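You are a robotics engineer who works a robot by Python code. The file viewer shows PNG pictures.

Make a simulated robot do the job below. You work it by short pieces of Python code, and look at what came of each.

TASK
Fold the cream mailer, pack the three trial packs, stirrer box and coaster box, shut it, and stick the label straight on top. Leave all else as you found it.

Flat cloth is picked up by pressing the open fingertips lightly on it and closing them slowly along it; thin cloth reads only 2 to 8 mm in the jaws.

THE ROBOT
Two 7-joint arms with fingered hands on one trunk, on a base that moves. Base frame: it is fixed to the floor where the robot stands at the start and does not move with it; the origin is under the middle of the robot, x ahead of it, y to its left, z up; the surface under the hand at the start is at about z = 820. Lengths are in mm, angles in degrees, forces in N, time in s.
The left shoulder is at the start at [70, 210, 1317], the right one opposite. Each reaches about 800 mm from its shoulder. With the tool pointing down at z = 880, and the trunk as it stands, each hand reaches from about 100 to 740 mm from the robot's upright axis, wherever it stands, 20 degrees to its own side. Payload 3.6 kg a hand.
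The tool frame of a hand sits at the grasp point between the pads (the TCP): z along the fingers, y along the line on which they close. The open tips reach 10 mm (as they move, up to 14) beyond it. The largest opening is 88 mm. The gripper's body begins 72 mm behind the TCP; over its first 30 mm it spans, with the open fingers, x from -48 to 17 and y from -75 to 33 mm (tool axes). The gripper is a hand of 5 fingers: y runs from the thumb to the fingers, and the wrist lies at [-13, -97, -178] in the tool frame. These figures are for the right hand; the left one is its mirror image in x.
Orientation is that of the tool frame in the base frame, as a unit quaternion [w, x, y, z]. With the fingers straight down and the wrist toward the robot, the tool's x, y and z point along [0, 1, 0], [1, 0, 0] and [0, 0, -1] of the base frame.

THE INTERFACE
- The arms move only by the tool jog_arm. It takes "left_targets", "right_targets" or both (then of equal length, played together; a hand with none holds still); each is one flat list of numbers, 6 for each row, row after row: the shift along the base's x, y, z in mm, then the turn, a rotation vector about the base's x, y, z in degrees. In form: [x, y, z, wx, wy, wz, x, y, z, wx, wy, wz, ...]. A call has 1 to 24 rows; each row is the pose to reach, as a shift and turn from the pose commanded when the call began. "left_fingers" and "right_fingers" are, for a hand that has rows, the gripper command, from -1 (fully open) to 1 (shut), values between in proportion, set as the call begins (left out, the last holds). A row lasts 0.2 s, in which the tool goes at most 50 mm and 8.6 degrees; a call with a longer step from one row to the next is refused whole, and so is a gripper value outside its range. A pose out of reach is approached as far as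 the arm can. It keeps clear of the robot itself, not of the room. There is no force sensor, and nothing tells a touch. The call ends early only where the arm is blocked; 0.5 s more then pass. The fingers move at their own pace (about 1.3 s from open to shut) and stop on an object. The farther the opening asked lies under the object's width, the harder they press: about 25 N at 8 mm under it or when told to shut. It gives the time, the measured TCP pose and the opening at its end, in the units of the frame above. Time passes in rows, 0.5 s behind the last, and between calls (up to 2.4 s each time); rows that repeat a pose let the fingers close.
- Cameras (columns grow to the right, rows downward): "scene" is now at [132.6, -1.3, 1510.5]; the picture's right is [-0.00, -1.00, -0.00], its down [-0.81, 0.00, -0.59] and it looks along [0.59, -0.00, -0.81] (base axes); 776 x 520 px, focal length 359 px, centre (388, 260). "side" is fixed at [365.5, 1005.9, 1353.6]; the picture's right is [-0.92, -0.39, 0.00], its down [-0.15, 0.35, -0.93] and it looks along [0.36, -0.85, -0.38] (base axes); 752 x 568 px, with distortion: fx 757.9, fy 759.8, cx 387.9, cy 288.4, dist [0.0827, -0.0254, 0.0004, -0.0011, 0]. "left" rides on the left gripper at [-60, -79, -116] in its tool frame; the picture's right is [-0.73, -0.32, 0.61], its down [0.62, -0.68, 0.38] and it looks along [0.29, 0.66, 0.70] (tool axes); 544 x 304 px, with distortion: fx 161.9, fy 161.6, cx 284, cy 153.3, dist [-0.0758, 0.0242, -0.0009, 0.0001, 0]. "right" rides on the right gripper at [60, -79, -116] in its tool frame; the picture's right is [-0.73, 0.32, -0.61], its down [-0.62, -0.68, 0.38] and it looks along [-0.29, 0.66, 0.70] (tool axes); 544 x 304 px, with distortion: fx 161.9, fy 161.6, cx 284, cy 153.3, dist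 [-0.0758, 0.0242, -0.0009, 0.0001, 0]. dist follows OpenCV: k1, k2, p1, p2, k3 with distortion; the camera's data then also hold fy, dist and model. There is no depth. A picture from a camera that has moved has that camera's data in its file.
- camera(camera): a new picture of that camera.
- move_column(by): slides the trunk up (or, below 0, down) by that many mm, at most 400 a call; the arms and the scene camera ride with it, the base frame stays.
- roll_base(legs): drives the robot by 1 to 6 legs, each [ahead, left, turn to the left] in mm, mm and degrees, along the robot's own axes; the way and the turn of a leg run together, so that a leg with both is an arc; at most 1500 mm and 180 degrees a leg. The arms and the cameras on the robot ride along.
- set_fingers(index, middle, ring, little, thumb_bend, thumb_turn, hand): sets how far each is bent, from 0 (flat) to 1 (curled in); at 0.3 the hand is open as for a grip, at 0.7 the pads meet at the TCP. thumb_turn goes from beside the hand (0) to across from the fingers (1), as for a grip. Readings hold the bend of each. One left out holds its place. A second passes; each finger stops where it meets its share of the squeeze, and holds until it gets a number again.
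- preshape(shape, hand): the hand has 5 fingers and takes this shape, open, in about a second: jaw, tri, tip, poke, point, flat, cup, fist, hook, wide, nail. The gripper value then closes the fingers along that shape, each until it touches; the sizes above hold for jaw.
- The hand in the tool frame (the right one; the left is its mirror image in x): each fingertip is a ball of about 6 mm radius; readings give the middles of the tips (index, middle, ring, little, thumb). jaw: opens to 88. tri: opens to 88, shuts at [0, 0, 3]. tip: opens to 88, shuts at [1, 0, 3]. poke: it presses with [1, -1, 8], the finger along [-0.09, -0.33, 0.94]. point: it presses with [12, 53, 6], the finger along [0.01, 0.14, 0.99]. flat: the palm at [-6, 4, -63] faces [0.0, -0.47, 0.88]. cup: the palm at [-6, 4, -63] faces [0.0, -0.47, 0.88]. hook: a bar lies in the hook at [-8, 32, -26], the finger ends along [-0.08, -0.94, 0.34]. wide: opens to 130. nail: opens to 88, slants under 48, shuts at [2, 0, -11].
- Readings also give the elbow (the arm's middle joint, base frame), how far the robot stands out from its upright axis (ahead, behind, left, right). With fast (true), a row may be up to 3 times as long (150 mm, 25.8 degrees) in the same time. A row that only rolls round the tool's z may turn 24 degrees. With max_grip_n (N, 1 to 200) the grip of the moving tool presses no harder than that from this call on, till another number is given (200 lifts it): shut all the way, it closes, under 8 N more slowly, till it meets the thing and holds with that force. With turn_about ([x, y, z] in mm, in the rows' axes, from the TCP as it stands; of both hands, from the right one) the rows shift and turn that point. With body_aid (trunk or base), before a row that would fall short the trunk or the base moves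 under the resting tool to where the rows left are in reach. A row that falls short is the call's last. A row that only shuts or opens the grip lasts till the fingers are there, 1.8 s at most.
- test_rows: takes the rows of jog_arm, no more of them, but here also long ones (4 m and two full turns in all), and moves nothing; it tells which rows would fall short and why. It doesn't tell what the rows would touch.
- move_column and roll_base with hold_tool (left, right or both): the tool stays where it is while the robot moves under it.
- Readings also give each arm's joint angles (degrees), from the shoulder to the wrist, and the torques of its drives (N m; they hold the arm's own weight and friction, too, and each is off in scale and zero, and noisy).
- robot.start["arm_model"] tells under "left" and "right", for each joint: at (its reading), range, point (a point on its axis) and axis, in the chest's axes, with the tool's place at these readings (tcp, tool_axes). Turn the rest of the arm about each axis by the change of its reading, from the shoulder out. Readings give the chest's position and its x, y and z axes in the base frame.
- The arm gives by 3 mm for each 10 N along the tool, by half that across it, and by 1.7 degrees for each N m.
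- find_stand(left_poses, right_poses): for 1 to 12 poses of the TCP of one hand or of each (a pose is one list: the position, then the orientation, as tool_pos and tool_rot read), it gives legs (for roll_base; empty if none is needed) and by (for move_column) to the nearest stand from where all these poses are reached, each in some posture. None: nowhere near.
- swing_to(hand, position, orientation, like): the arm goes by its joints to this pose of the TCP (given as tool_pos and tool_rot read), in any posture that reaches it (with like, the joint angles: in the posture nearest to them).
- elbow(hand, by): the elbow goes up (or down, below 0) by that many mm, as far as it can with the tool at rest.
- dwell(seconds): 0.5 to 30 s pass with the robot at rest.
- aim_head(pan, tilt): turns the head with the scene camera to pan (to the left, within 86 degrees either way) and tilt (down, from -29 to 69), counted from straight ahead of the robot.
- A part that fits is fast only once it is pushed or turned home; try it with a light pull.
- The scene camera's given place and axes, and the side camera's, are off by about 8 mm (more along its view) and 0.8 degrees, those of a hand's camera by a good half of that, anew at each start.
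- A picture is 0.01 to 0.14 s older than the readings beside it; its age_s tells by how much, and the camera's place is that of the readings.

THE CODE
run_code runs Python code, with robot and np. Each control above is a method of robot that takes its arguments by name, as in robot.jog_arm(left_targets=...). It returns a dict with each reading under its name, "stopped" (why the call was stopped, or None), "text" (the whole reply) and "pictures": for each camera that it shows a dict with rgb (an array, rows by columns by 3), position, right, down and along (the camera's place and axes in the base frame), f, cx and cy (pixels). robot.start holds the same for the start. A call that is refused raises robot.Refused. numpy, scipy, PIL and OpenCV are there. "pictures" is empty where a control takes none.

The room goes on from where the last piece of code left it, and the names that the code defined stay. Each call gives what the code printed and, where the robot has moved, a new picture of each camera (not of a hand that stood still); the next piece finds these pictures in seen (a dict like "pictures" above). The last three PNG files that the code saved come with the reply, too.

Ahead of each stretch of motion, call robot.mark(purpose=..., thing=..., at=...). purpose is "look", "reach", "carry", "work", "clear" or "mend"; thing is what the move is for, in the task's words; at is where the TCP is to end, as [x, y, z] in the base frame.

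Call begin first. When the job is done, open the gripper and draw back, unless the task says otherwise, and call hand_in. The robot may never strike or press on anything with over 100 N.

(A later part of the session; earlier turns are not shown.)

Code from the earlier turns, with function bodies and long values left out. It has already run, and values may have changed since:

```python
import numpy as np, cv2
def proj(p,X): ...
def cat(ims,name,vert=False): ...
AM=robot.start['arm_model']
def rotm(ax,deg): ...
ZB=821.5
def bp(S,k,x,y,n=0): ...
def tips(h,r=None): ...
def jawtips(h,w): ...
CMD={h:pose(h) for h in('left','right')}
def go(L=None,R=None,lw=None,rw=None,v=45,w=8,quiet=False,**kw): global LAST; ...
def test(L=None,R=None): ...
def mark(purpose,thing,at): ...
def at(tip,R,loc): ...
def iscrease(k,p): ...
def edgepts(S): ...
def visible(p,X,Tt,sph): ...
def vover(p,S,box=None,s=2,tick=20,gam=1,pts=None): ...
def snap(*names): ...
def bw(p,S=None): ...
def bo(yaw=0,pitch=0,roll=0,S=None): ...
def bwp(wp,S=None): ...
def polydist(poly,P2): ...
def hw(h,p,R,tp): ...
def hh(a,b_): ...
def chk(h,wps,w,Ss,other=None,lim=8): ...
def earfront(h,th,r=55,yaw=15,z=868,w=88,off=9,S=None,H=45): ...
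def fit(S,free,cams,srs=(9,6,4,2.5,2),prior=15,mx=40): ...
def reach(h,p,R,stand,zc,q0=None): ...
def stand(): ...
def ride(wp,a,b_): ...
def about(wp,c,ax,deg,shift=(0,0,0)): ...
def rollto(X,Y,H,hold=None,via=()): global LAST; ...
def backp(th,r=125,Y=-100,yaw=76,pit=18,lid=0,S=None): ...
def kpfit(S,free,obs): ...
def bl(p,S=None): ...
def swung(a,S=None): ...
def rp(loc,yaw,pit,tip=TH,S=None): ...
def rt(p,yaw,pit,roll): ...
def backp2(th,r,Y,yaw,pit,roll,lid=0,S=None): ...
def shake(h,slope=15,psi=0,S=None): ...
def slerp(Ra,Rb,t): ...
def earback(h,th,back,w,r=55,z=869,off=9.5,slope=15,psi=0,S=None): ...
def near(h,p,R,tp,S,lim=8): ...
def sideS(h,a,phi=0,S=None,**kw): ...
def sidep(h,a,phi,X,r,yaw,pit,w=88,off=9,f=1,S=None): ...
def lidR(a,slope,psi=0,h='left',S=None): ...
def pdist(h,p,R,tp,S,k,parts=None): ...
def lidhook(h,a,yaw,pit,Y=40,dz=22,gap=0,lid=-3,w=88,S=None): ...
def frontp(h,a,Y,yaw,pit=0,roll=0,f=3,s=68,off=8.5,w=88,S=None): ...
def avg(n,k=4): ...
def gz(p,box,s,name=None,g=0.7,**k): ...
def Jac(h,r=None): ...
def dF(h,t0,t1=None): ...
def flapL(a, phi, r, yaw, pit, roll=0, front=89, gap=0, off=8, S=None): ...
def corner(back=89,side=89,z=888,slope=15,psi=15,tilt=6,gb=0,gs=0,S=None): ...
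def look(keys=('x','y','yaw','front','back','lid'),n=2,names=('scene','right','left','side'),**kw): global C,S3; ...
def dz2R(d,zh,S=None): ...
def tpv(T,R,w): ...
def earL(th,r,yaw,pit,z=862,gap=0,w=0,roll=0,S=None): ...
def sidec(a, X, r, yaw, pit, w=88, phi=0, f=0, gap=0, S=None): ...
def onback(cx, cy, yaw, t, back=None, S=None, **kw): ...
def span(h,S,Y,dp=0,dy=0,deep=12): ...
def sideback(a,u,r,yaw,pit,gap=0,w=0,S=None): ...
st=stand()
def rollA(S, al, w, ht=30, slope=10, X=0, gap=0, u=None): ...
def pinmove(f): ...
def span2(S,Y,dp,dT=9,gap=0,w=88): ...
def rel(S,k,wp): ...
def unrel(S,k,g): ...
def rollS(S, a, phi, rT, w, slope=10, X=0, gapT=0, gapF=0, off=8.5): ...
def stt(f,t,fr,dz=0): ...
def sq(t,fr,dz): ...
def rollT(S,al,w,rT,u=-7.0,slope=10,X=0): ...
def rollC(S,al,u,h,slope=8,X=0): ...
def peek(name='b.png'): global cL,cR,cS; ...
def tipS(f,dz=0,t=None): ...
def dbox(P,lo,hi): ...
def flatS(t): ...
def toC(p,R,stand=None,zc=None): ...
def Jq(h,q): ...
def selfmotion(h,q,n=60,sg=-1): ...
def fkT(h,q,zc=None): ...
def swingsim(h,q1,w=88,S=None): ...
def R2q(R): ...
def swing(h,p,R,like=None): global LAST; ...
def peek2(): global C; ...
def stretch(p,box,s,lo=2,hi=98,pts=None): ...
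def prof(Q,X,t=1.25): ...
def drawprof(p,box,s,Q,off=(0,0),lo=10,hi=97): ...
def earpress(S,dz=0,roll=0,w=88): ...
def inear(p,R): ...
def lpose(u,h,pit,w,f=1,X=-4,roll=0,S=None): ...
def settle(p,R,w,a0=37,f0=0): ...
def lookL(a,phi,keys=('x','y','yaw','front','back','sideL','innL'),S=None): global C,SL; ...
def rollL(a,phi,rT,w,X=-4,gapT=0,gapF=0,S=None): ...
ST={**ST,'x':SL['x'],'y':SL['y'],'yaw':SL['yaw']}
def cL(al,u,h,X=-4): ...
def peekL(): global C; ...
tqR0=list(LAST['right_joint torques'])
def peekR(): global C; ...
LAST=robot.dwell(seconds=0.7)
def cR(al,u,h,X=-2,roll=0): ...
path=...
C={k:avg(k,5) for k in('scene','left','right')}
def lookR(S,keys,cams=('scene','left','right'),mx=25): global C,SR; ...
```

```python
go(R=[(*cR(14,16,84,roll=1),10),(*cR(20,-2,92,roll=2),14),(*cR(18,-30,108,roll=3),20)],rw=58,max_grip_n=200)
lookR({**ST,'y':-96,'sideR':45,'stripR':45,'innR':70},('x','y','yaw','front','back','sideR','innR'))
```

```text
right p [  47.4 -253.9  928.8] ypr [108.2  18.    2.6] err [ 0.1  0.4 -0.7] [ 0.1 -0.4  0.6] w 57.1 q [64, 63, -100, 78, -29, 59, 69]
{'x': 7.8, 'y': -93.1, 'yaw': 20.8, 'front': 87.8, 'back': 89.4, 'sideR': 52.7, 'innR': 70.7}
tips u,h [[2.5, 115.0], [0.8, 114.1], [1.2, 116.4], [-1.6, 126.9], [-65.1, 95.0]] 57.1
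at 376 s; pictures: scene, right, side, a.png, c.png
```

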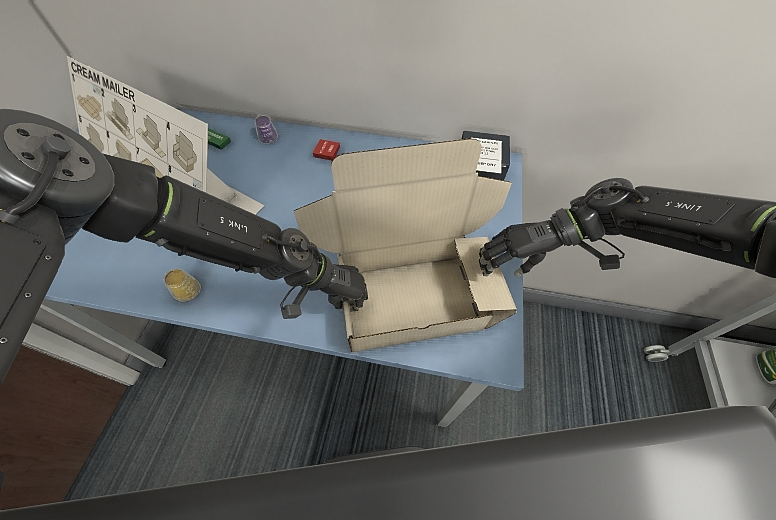

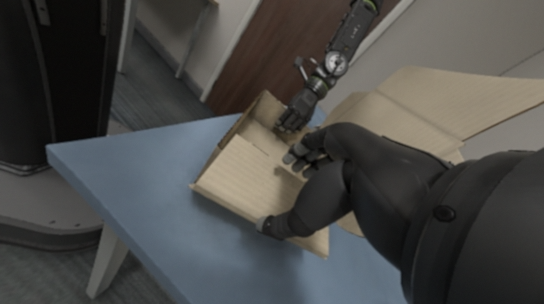

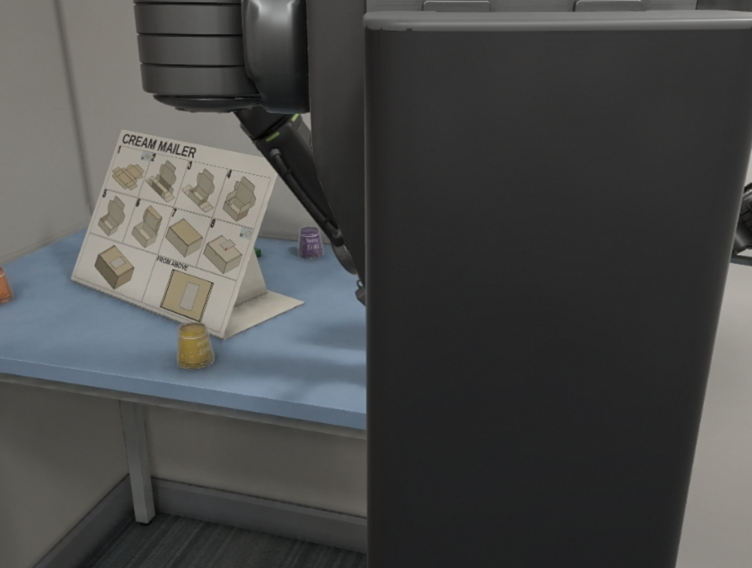

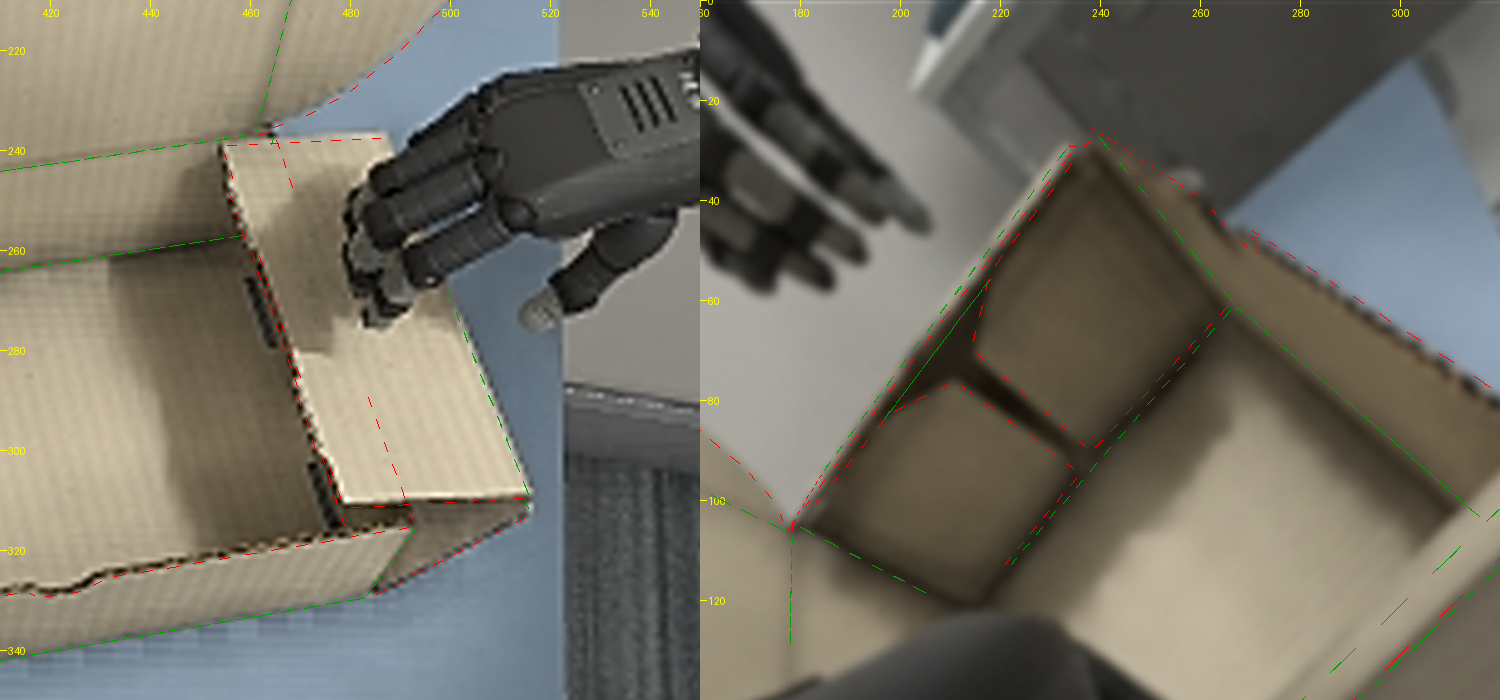

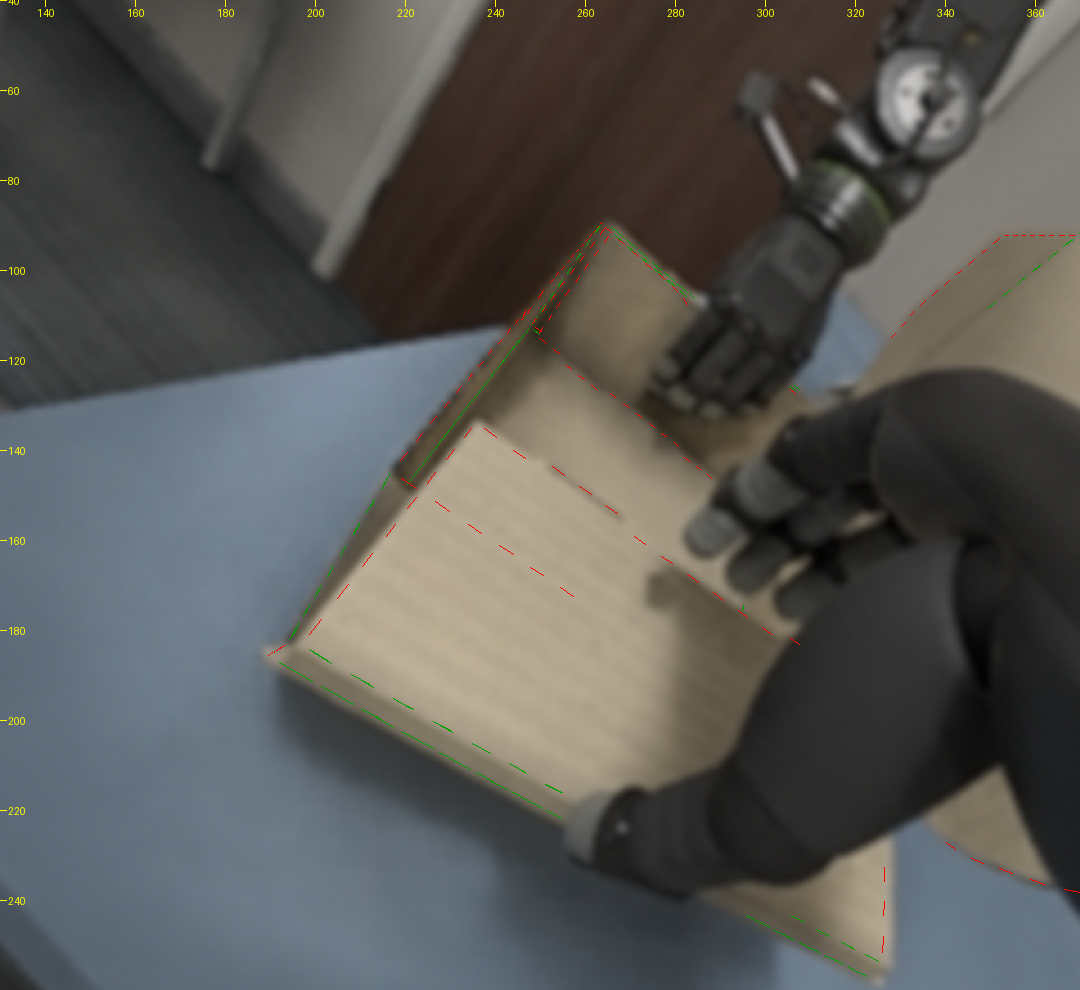

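```python
C={k:avg(k,10) for k in('left','right','scene')}
ST.update({k:SR[k] for k in('x','y','yaw','front','back')})
SR=fit(SR,['sideR','stripR','innR'],[C['right'],C['scene']],mx=12); print(SR)
cat([stretch(C['right'],(180,165,230,215),15),stretch(C['right'],(295,225,340,265),15)],'c.png')
cat([stretch(C['scene'],(470,295,525,335),14),stretch(C['right'],(225,125,290,175),11.2)],'a.png')
for t in (25,35,45,55):
    Q={**SR,'stripR':t,'innR':SR['stripR']+SR['innR']-t}
    print(t,[proj(C['right'],bp(Q,*a))[0].round(1).tolist() for a in(('sideR',-87,-210,-1.2),('stripR',-81,-210,-1.2),('stripR',-81,-217,-1.2),('innR',-81,-217,-1.2),('innR',-81,-293,-1.2))])
```

```text
unsure stripR 23.3
unsure innR 90.6
{'x': 7.8, 'y': -93.1, 'yaw': 20.8, 'front': 87.8, 'feL': 90, 'feR': 90, 'back': 89.4, 'lid': -2.4, 'beR': 90, 'sideR': 54.7, 'stripR': 45, 'innR': 70.7, 'beL': 90, 'tilt': 0, 'z': 0, 'roll': 0, 'sideL': 90, 'innL': 90, 'stripL': 90}
25 [[190.6, 184.3], [196.8, 187.7], [198.9, 184.8], [200.1, 183.2], [235.9, 133.8]]
35 [[190.6, 184.3], [196.9, 187.6], [199.8, 183.7], [200.8, 182.2], [236.2, 133.2]]
45 [[190.6, 184.3], [197.0, 187.5], [200.5, 182.6], [201.5, 181.3], [236.5, 132.8]]
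55 [[190.6, 184.3], [197.1, 187.3], [201.2, 181.7], [202.0, 180.5], [236.7, 132.6]]
at 376 s; pictures: c.png, a.png
```

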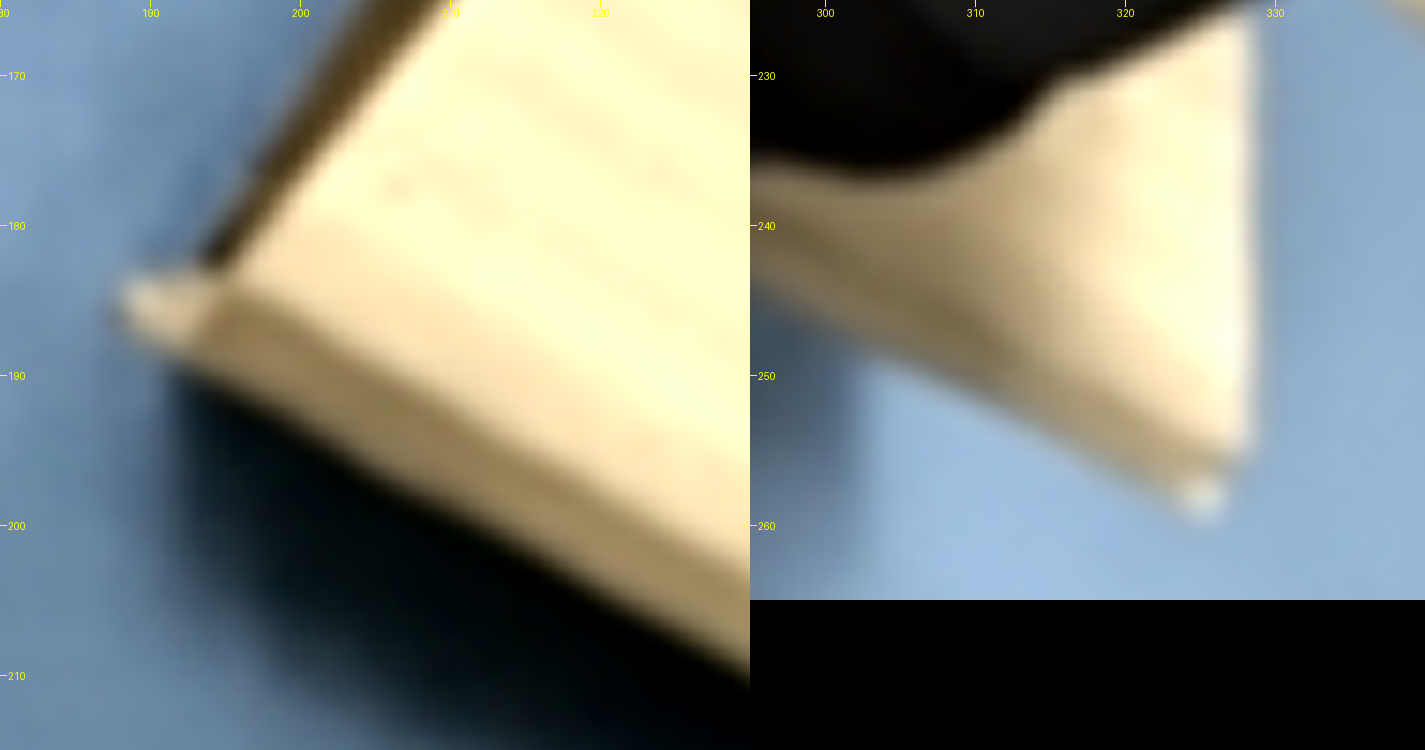

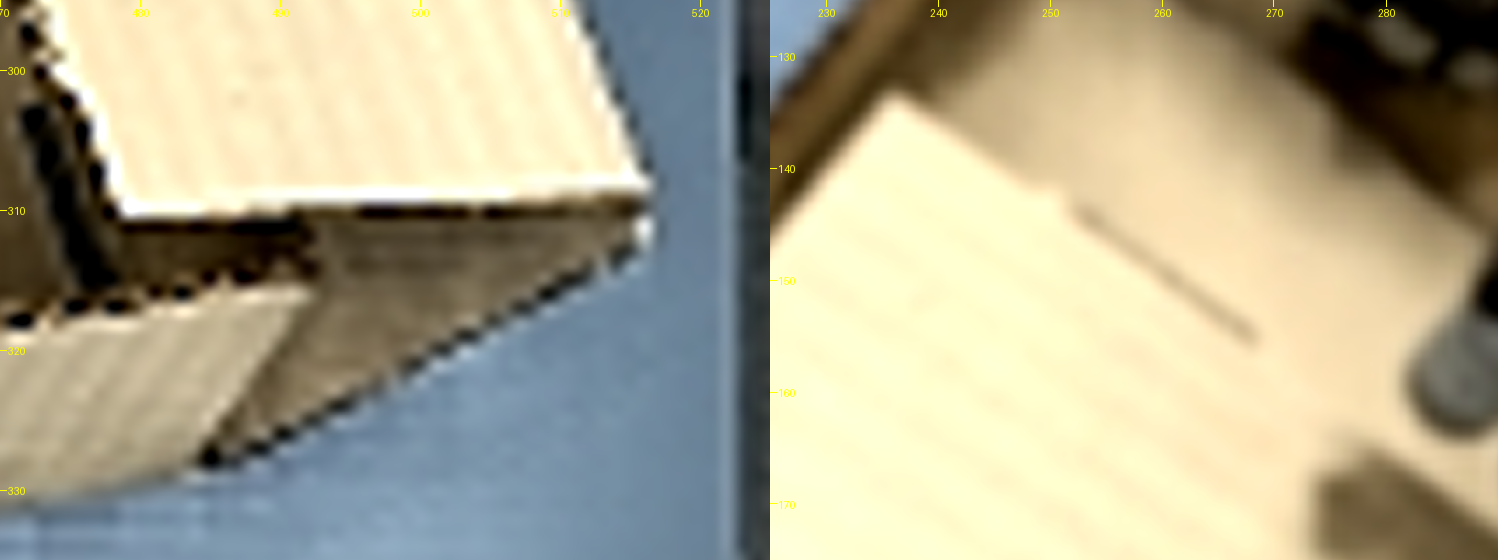

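```python
SR.update(sideR=54,stripR=37,innR=78)
def wallpt(a,n,r,L=77.5):
    a=np.radians(a); return np.array([-(L+r)*np.cos(a)+n*np.sin(a),(L+r)*np.sin(a)+n*np.cos(a)])
def vp(a,n,r,pit,w=8,roll=3,X=6):
    u,h=wallpt(a,n,r); R=bo(90,pit,roll); tp=jawtips('right',w); return at(bw([X,-132.5+u,ZB+h]),R,tp[1]),R
print(AM['right']['range'])
for pit in (25,32,38,44):
    print(pit,[reach('right',*vp(a,5.8,r,pit),st,1319,q0=LAST['right_joint angles']) for a,r in((54,18),(54,-12),(63,-12))])
test(R=[vp(54,5.8,25,30),vp(54,5.8,18,36),vp(54,5.8,0,36),vp(54,5.8,-12,36),vp(62,5.8,-12,28)])
```

```text
[[-66.0, 170.0], [-23.0, 147.0], [-147.0, 147.0], [2.0, 144.0], [-164.0, 164.0], [-81.0, 81.0], [-172.0, 172.0]]
25 [(np.float64(3.809292893591035), [58, 51, -99, 50, -19, 77, 56]), (np.float64(5.205977758947313), [55, 48, -98, 47, -19, 76, 54]), (np.float64(7.474720142032069), [55, 49, -97, 51, -20, 74, 56])]
32 [(np.float64(-6.884892400700328), [62, 48, -115, 46, -1, 81, 47]), (np.float64(-5.83122644346268), [58, 44, -112, 41, -1, 81, 46]), (np.float64(-2.1403071785759575), [57, 44, -110, 42, -3, 81, 47])]
38 [(np.float64(-18.557050320982945), [59, 50, -110, 47, 0, 81, 46]), (np.float64(-17.623033529530524), [55, 46, -108, 42, 0, 81, 45]), (np.float64(-13.822332879802936), [55, 45, -108, 43, 0, 81, 46])]
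44 [(np.float64(-30.284402804224214), [55, 51, -104, 48, 0, 81, 46]), (np.float64(-29.51520344093948), [52, 47, -103, 43, 0, 81, 45]), (np.float64(-25.64537713350147), [52, 47, -103, 44, 0, 81, 45])]
right hand would fall short: row 1, 2, 3, 4 (row 1: joint 6 at its end (1 is at the shoulder); short by 4.0 mm and 1.0 degrees; another posture of the arm reaches the last pose; with body_aid the robot looks for a place from which the rows are in reach)
right fingertips at the last pose, as now bent (base frame): [[447.0, -3.0, 894.0], [453.0, -16.0, 893.0], [460.0, -28.0, 895.0], [462.0, -42.0, 906.0], [393.0, -36.0, 862.0]]
at 376 s; pictures: scene, side
```

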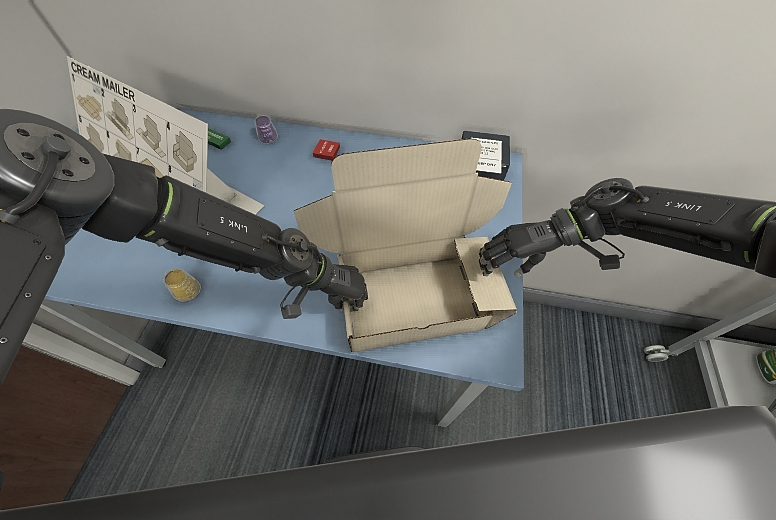

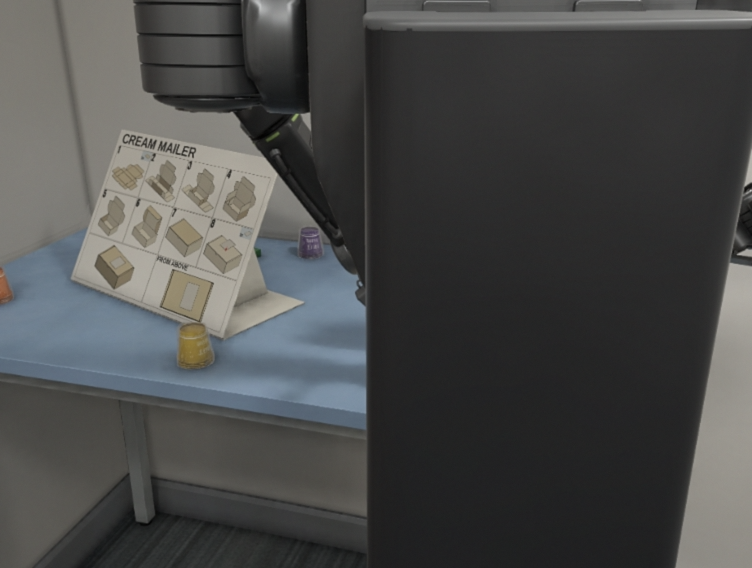

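```python
mark('mend','cream mailer right flap',vp(54,5.8,19,22)[0])
go(L=[CMD['left']],R=[(*vp(54,8,34,21),16),(*vp(54,5.8,20,22),8),vp(54,5.8,20,22),vp(54,5.8,20,22),vp(54,5.8,20,22)],lw=0,rw=8,max_grip_n=200)
LAST=robot.dwell(seconds=0.5)
def wallnr(x,S):
    q=bl(x,S); u=132.5+q[1]; h=q[2]-ZB; a=np.radians(S['sideR']); return np.array([u*np.sin(a)+h*np.cos(a),-u*np.cos(a)+h*np.sin(a)-77.5])
def lookV(keys=('x','y','yaw','sideR','innR'),S=None):
    global C,SR
    C={k:avg(k,6) for k in('scene','left','right')}
    if keys: SR=fit(S or SR,list(keys),[C[k] for k in C],mx=10); print({k:SR[k] for k in keys})
    T=tips('right'); print('n,r',[wallnr(x,SR).round(1).tolist() for x in T],'F',dF('right',tqR0),'loc',LAST['right_fingertips'])
    cat([vover(C['right'],SR,(170,110,350,270),5,pts=T),gz(C['scene'],(460,230,540,330),8,None)],'c.png')
tqR0=list(LAST['right_joint torques'])
lookV()
```

```text
left p [-42.3  24.1 851.7] ypr [-72.5  -4.    0. ] err [0.3 2.1 0.2] [-0.  -0.  -0.1] w 1.9 q [86, 11, -144, 85, -17, 8, 95]
right p [  73.8 -276.   903. ] ypr [111.2  22.1   2.6] err [-0.6  0.9 -0.3] [ 0.3 -0.3  0.4] w 8.4 q [58, 54, -97, 56, -23, 74, 58]
unsure x 19.1
{'x': 7.8, 'y': -88.6, 'yaw': 26.2, 'sideR': 53.7, 'innR': 77.9}
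n,r [[5.2, 21.8], [5.0, 21.7], [5.0, 23.5], [6.1, 33.8], [-14.6, 26.3]] F [0. 0. 0.] loc [[4.8, 9.7, 2.5], [-9.5, 10.9, 2.5], [-22.9, 11.8, 0.6], [-36.4, 11.7, -9.8], [0.5, -10.3, 2.9]]
at 378 s; pictures: scene, right, side, c.png
```

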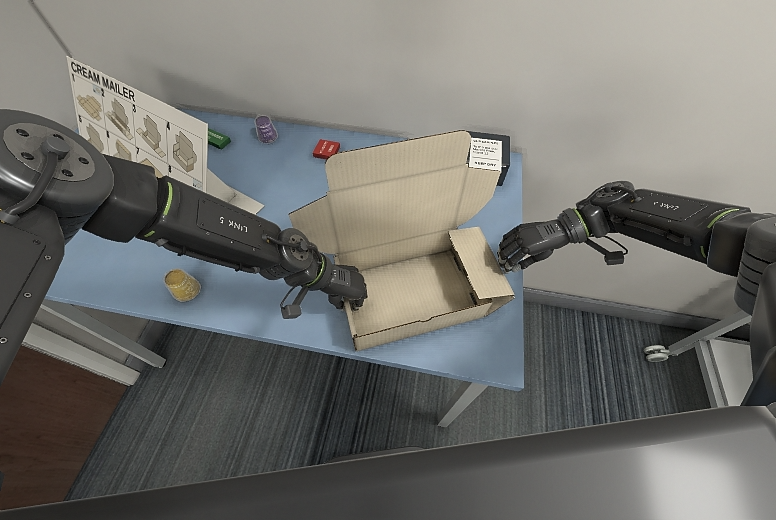

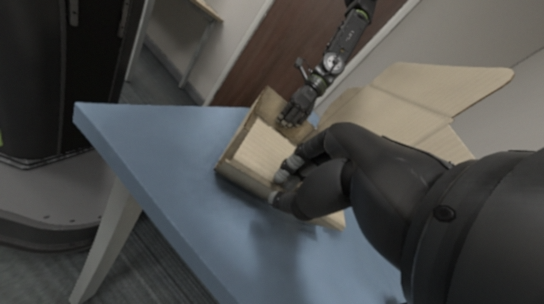

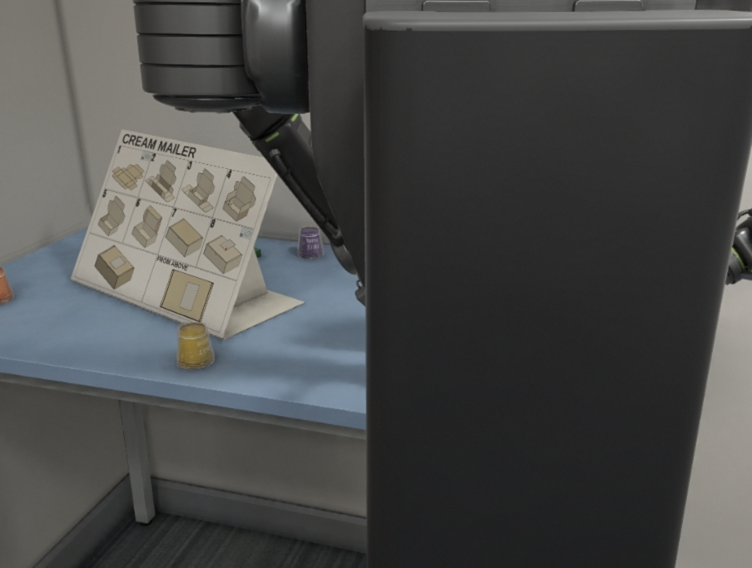

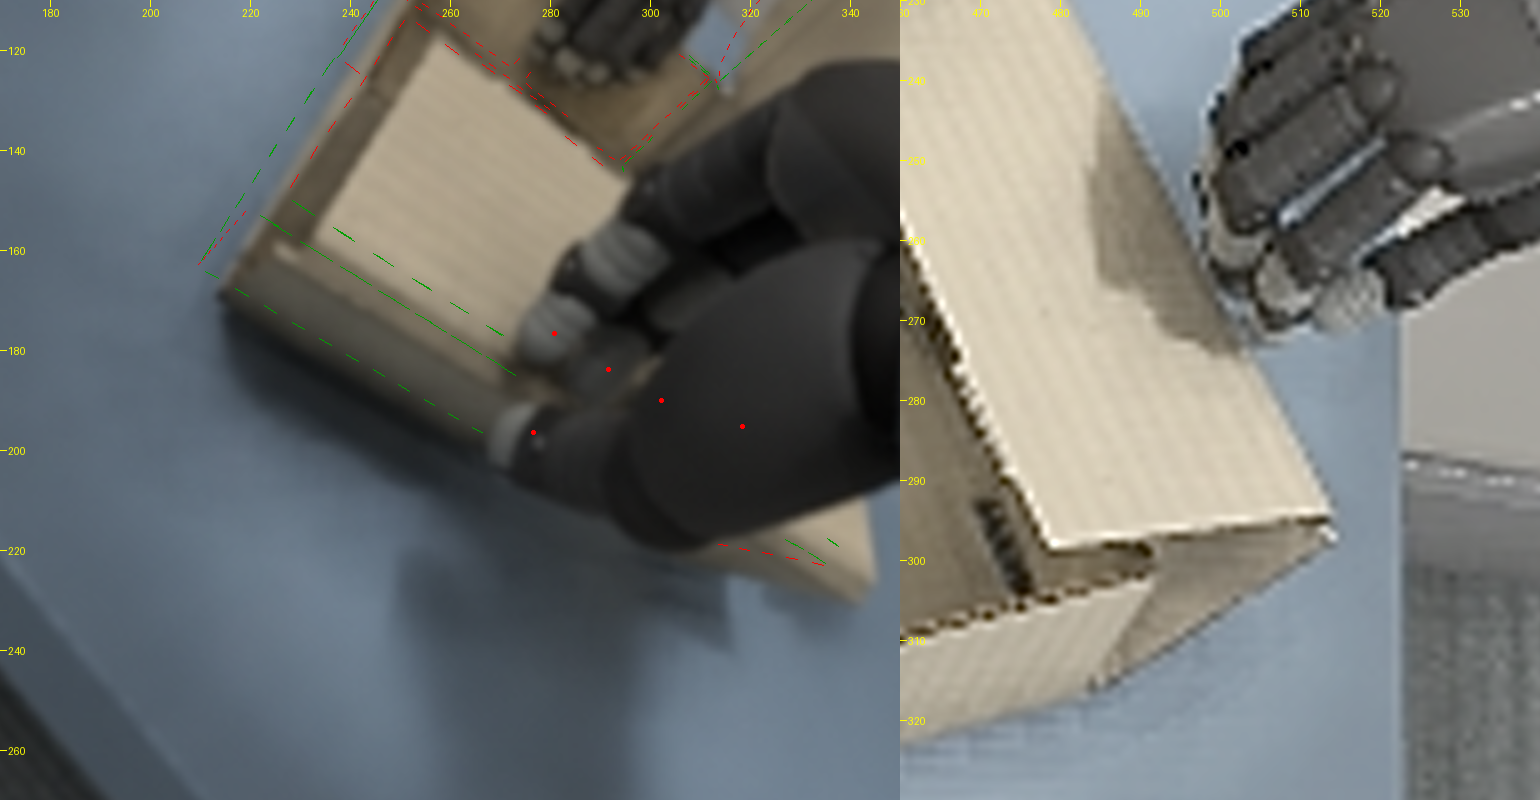

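```python
SR.update(x=19)
lookV(('x','y','yaw','z','sideR','innR'))
print(LAST['left_fingertips'])
T=np.array([bl(x,SR) for x in tips('left')]); print(np.c_[T[:,0],132.5-T[:,1],T[:,2]-ZB].round(1))
cat([vover(C['left'],SR,(180,20,400,250),3.5),vover(C['scene'],SR,(280,200,540,370),3.5)],'a.png')
```

```text
{'x': 18.3, 'y': -88.5, 'yaw': 26.2, 'z': 2.4, 'sideR': 52.8, 'innR': 80.2}
n,r [[10.4, 18.9], [10.1, 18.8], [10.2, 20.7], [11.5, 31.0], [-9.4, 23.7]] F [0. 0. 0.] loc [[4.8, 9.7, 2.5], [-9.5, 10.9, 2.5], [-22.9, 11.8, 0.6], [-36.4, 11.7, -9.8], [0.5, -10.3, 2.9]]
[[-4.4, 5.7, 3.8], [10.3, 4.6, 2.4], [22.7, 2.2, -1.0], [34.9, 2.5, -11.7], [-0.9, -9.8, 2.1]]
[[-9.7  9.5 26. ]
 [ 5.  10.8 27.5]
 [17.5 10.5 31.1]
 [29.4 13.4 41.7]
 [-3.9 -5.1 28.8]]
at 378 s; pictures: c.png, a.png
```

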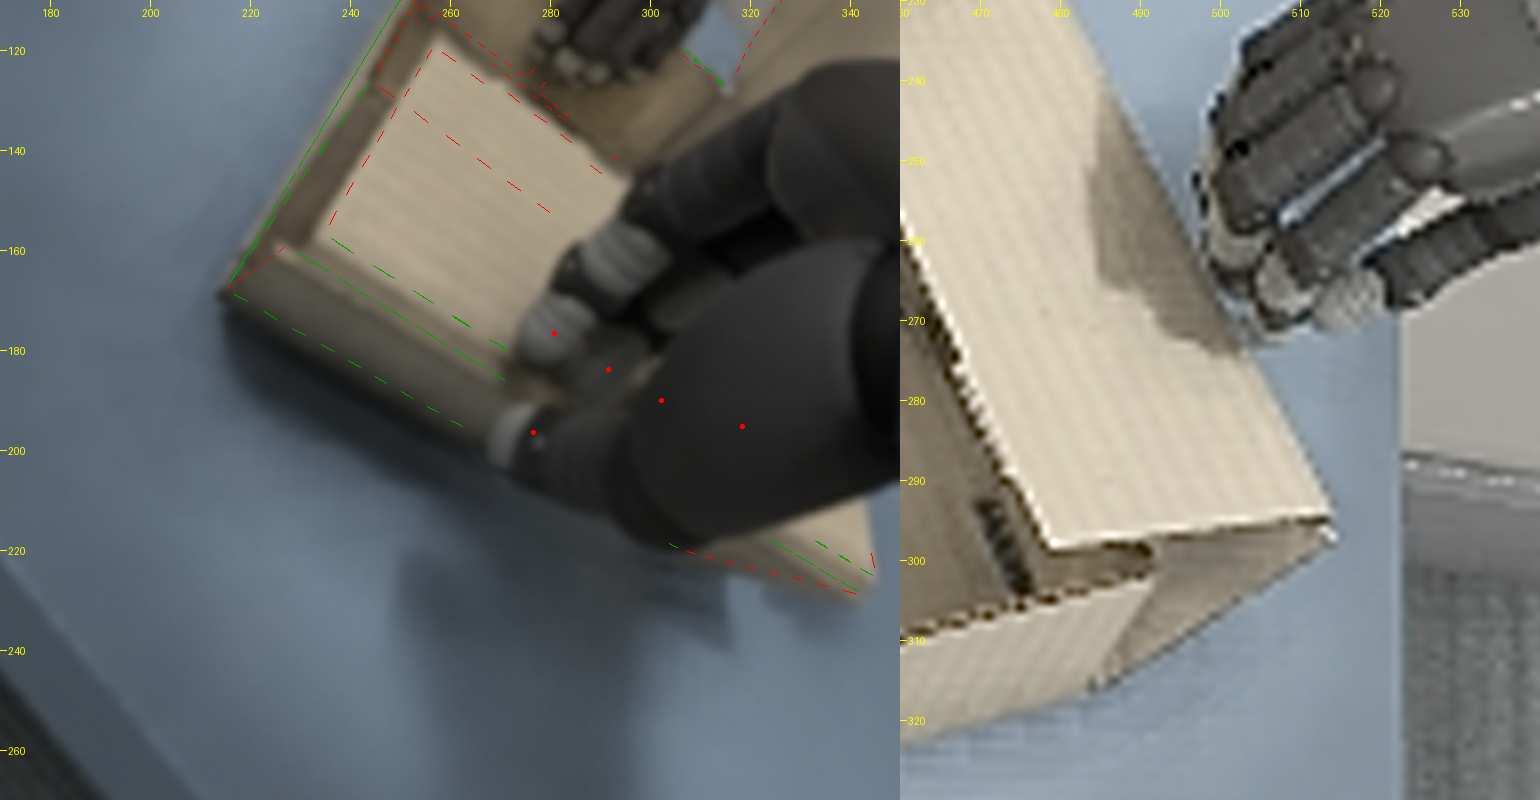

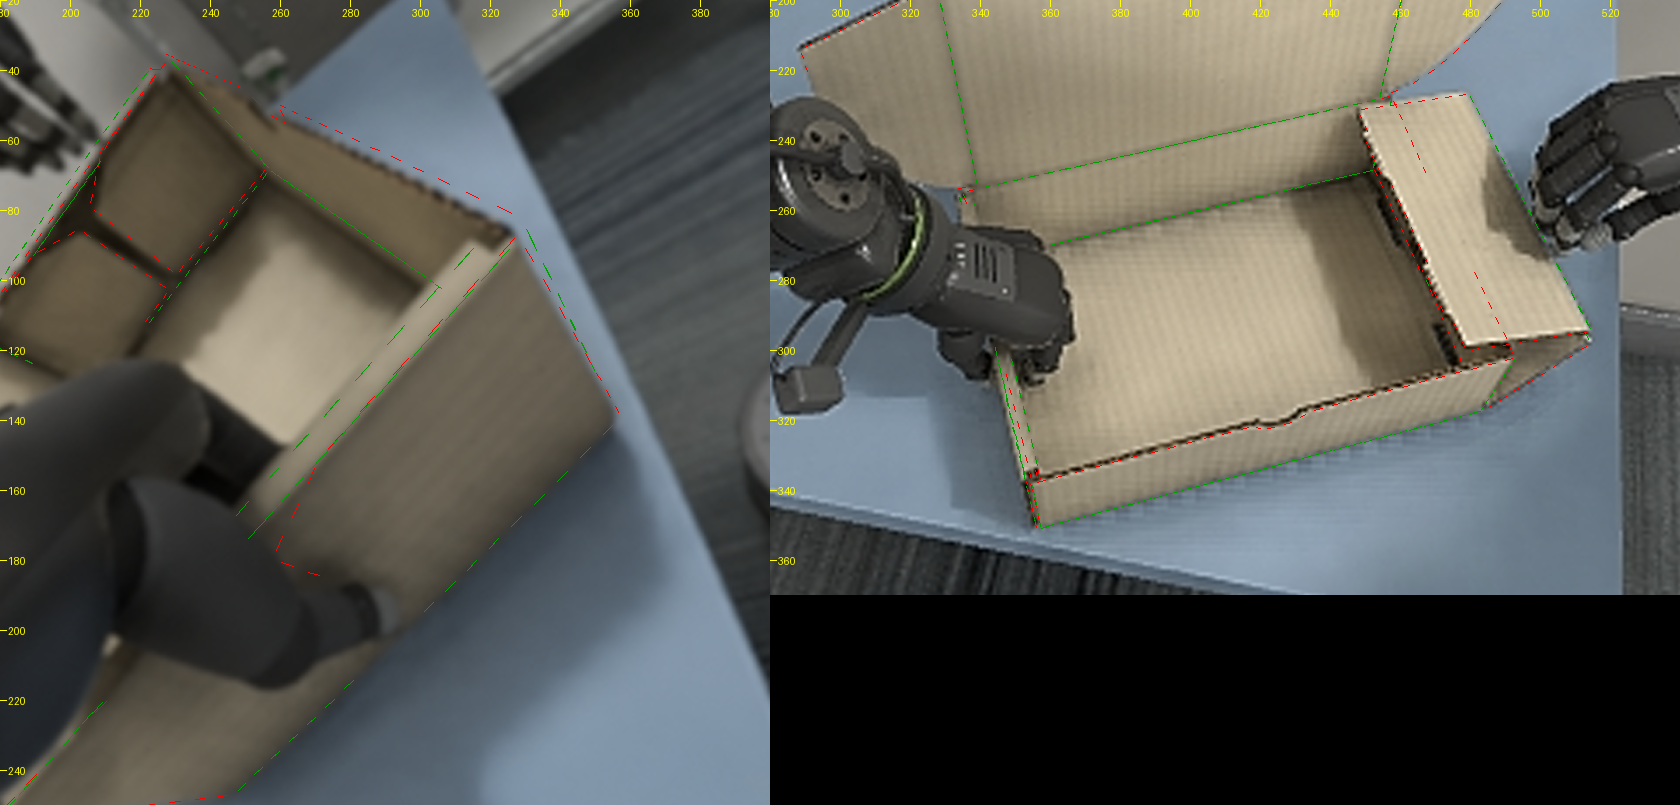

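```python
ST.update({k:SR[k] for k in('x','y','yaw')})
def wv(dn,dr,a=None):
    a=np.radians(a or SR['sideR']); return rotm([0,0,1],ST['yaw'])@np.array([0,dn*np.sin(a)-dr*np.cos(a),dn*np.cos(a)+dr*np.sin(a)])
pV,RV=CMD['right']; pV=pV+rotm([0,0,1],ST['yaw'])@np.array([8,0,0])
go(R=[(pV+wv(-4.6,-3),RV,6),(pV+wv(-4.6,-13),RV,3)])
lookV(('x','y','yaw','z','sideR','innR'))
```

```text
right p [  80.7 -271.3  894.1] ypr [111.2  22.2   2.5] err [ 1.  -1.7  3.9] [ 0.4 -0.4  0.3] w 7.5 q [57, 51, -97, 50, -23, 75, 57]
{'x': 18.2, 'y': -87.8, 'yaw': 26.0, 'z': 1.7, 'sideR': 49.2, 'innR': 83.1}
n,r [[7.8, 13.0], [8.7, 12.3], [11.0, 12.8], [12.9, 23.0], [-8.5, 17.1]] F [-2.7  4.8 -7.8] loc [[5.0, 6.1, 1.6], [-9.1, 8.5, 1.9], [-22.9, 11.8, 0.6], [-36.4, 11.7, -9.8], [0.5, -10.3, 2.9]]
at 380 s; pictures: scene, right, side, c.png
```

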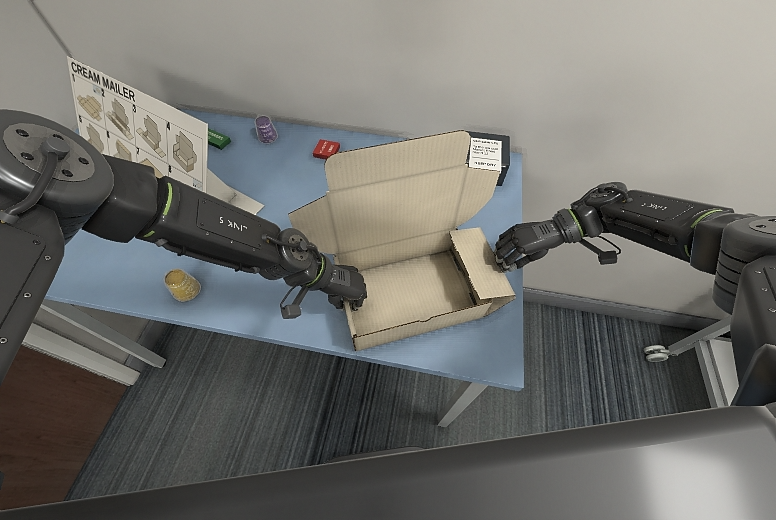

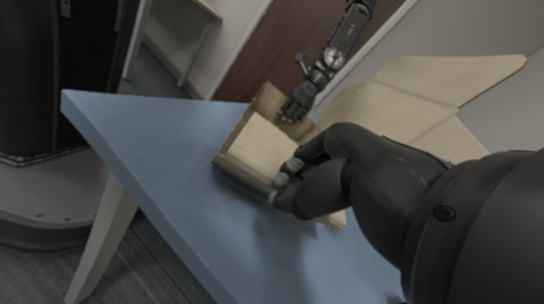

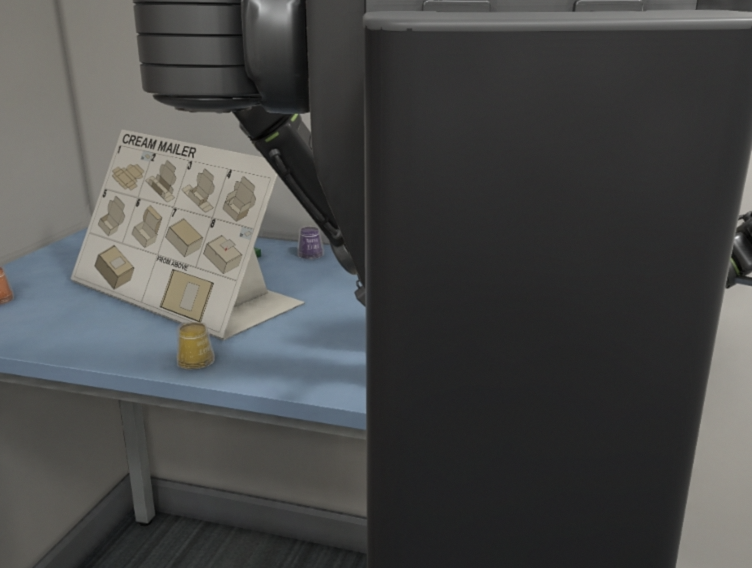

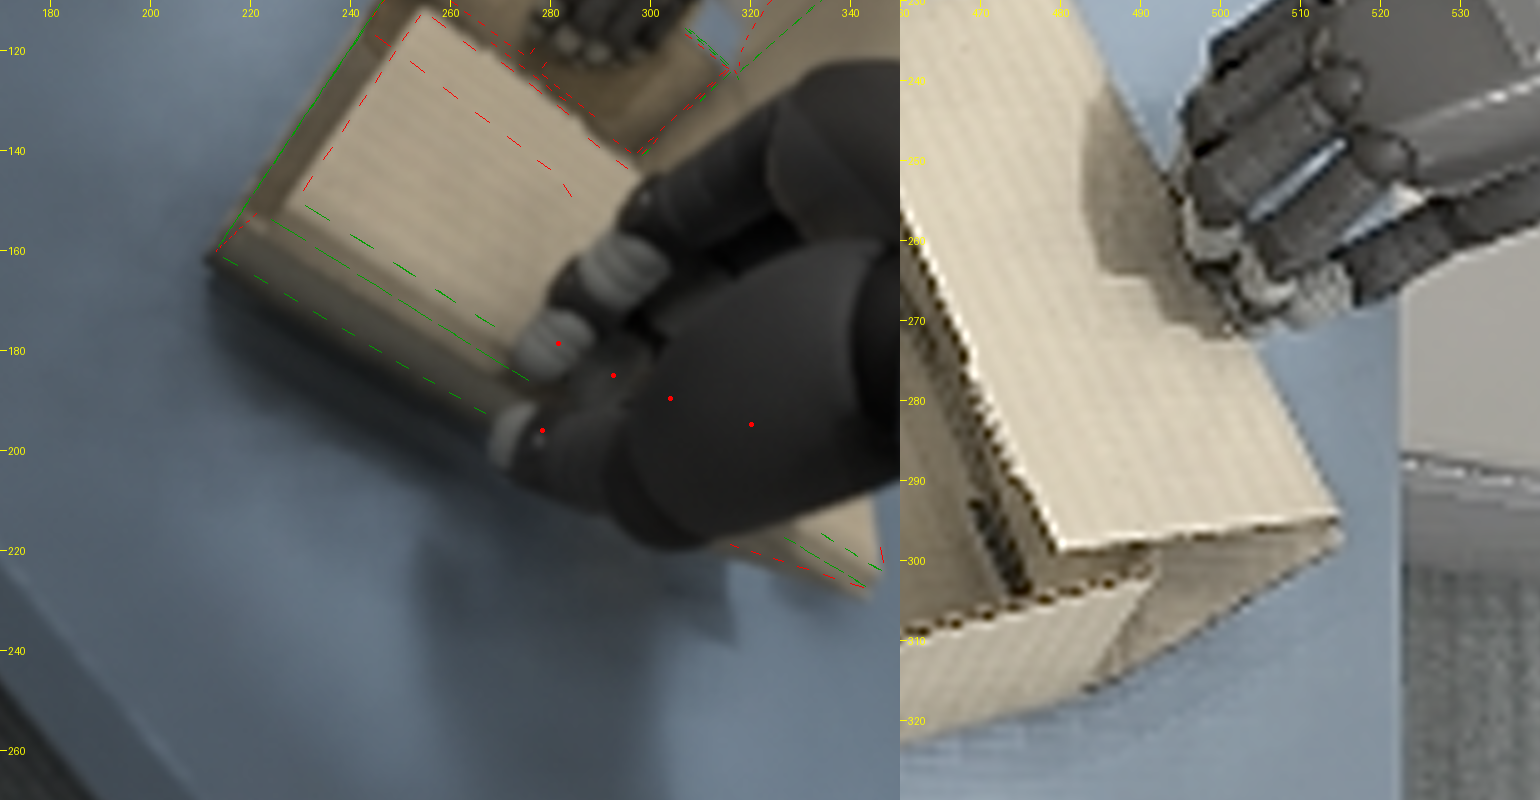

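```python
tipL=np.array([-9.,10.5,2.5])
def cmdnr():
    x=CMD['right'][0]+CMD['right'][1]@tipL; q=bl(x); u=132.5+q[1]; h=q[2]-ZB; return q[0],np.degrees(np.arctan2(h,-u)),np.hypot(u,h)
def pol(ang,rad,X,R=None):
    R=RV if R is None else R; a=np.radians(ang); return at(bw([X,-132.5-rad*np.cos(a),ZB+rad*np.sin(a)]),R,tipL),R
X0,a0,r0=cmdnr(); print(X0,a0,r0)
go(R=[(*pol(a0+d,r0-d/5,X0),3.5) for d in(3,6,9,12)])
lookV(('x','y','yaw','z','sideR','innR'),S={**SR,'sideR':62,'stripR':50,'innR':62})
```

```text
-14.839879301397648 55.83018873302397 84.36577527257425
right p [  73.1 -257.1  903.2] ypr [111.2  22.6   2.6] err [ 0.6 -2.2  6.9] [ 0.7 -0.2  0.4] w 6.5 q [58, 52, -97, 56, -24, 72, 60]
{'x': 18.1, 'y': -86.2, 'yaw': 26.0, 'z': 1.6, 'sideR': 67.6, 'innR': 65.4}
n,r [[2.5, 11.5], [0.8, 9.9], [-1.1, 14.5], [-2.5, 24.8], [-20.9, 12.3]] F [  0.    7.4 -17.9] loc [[4.9, 12.7, 3.9], [-9.3, 12.4, 5.3], [-22.9, 11.8, 0.6], [-36.4, 11.7, -9.8], [0.5, -10.3, 2.9]]
at 382 s; pictures: scene, right, side, c.png
```

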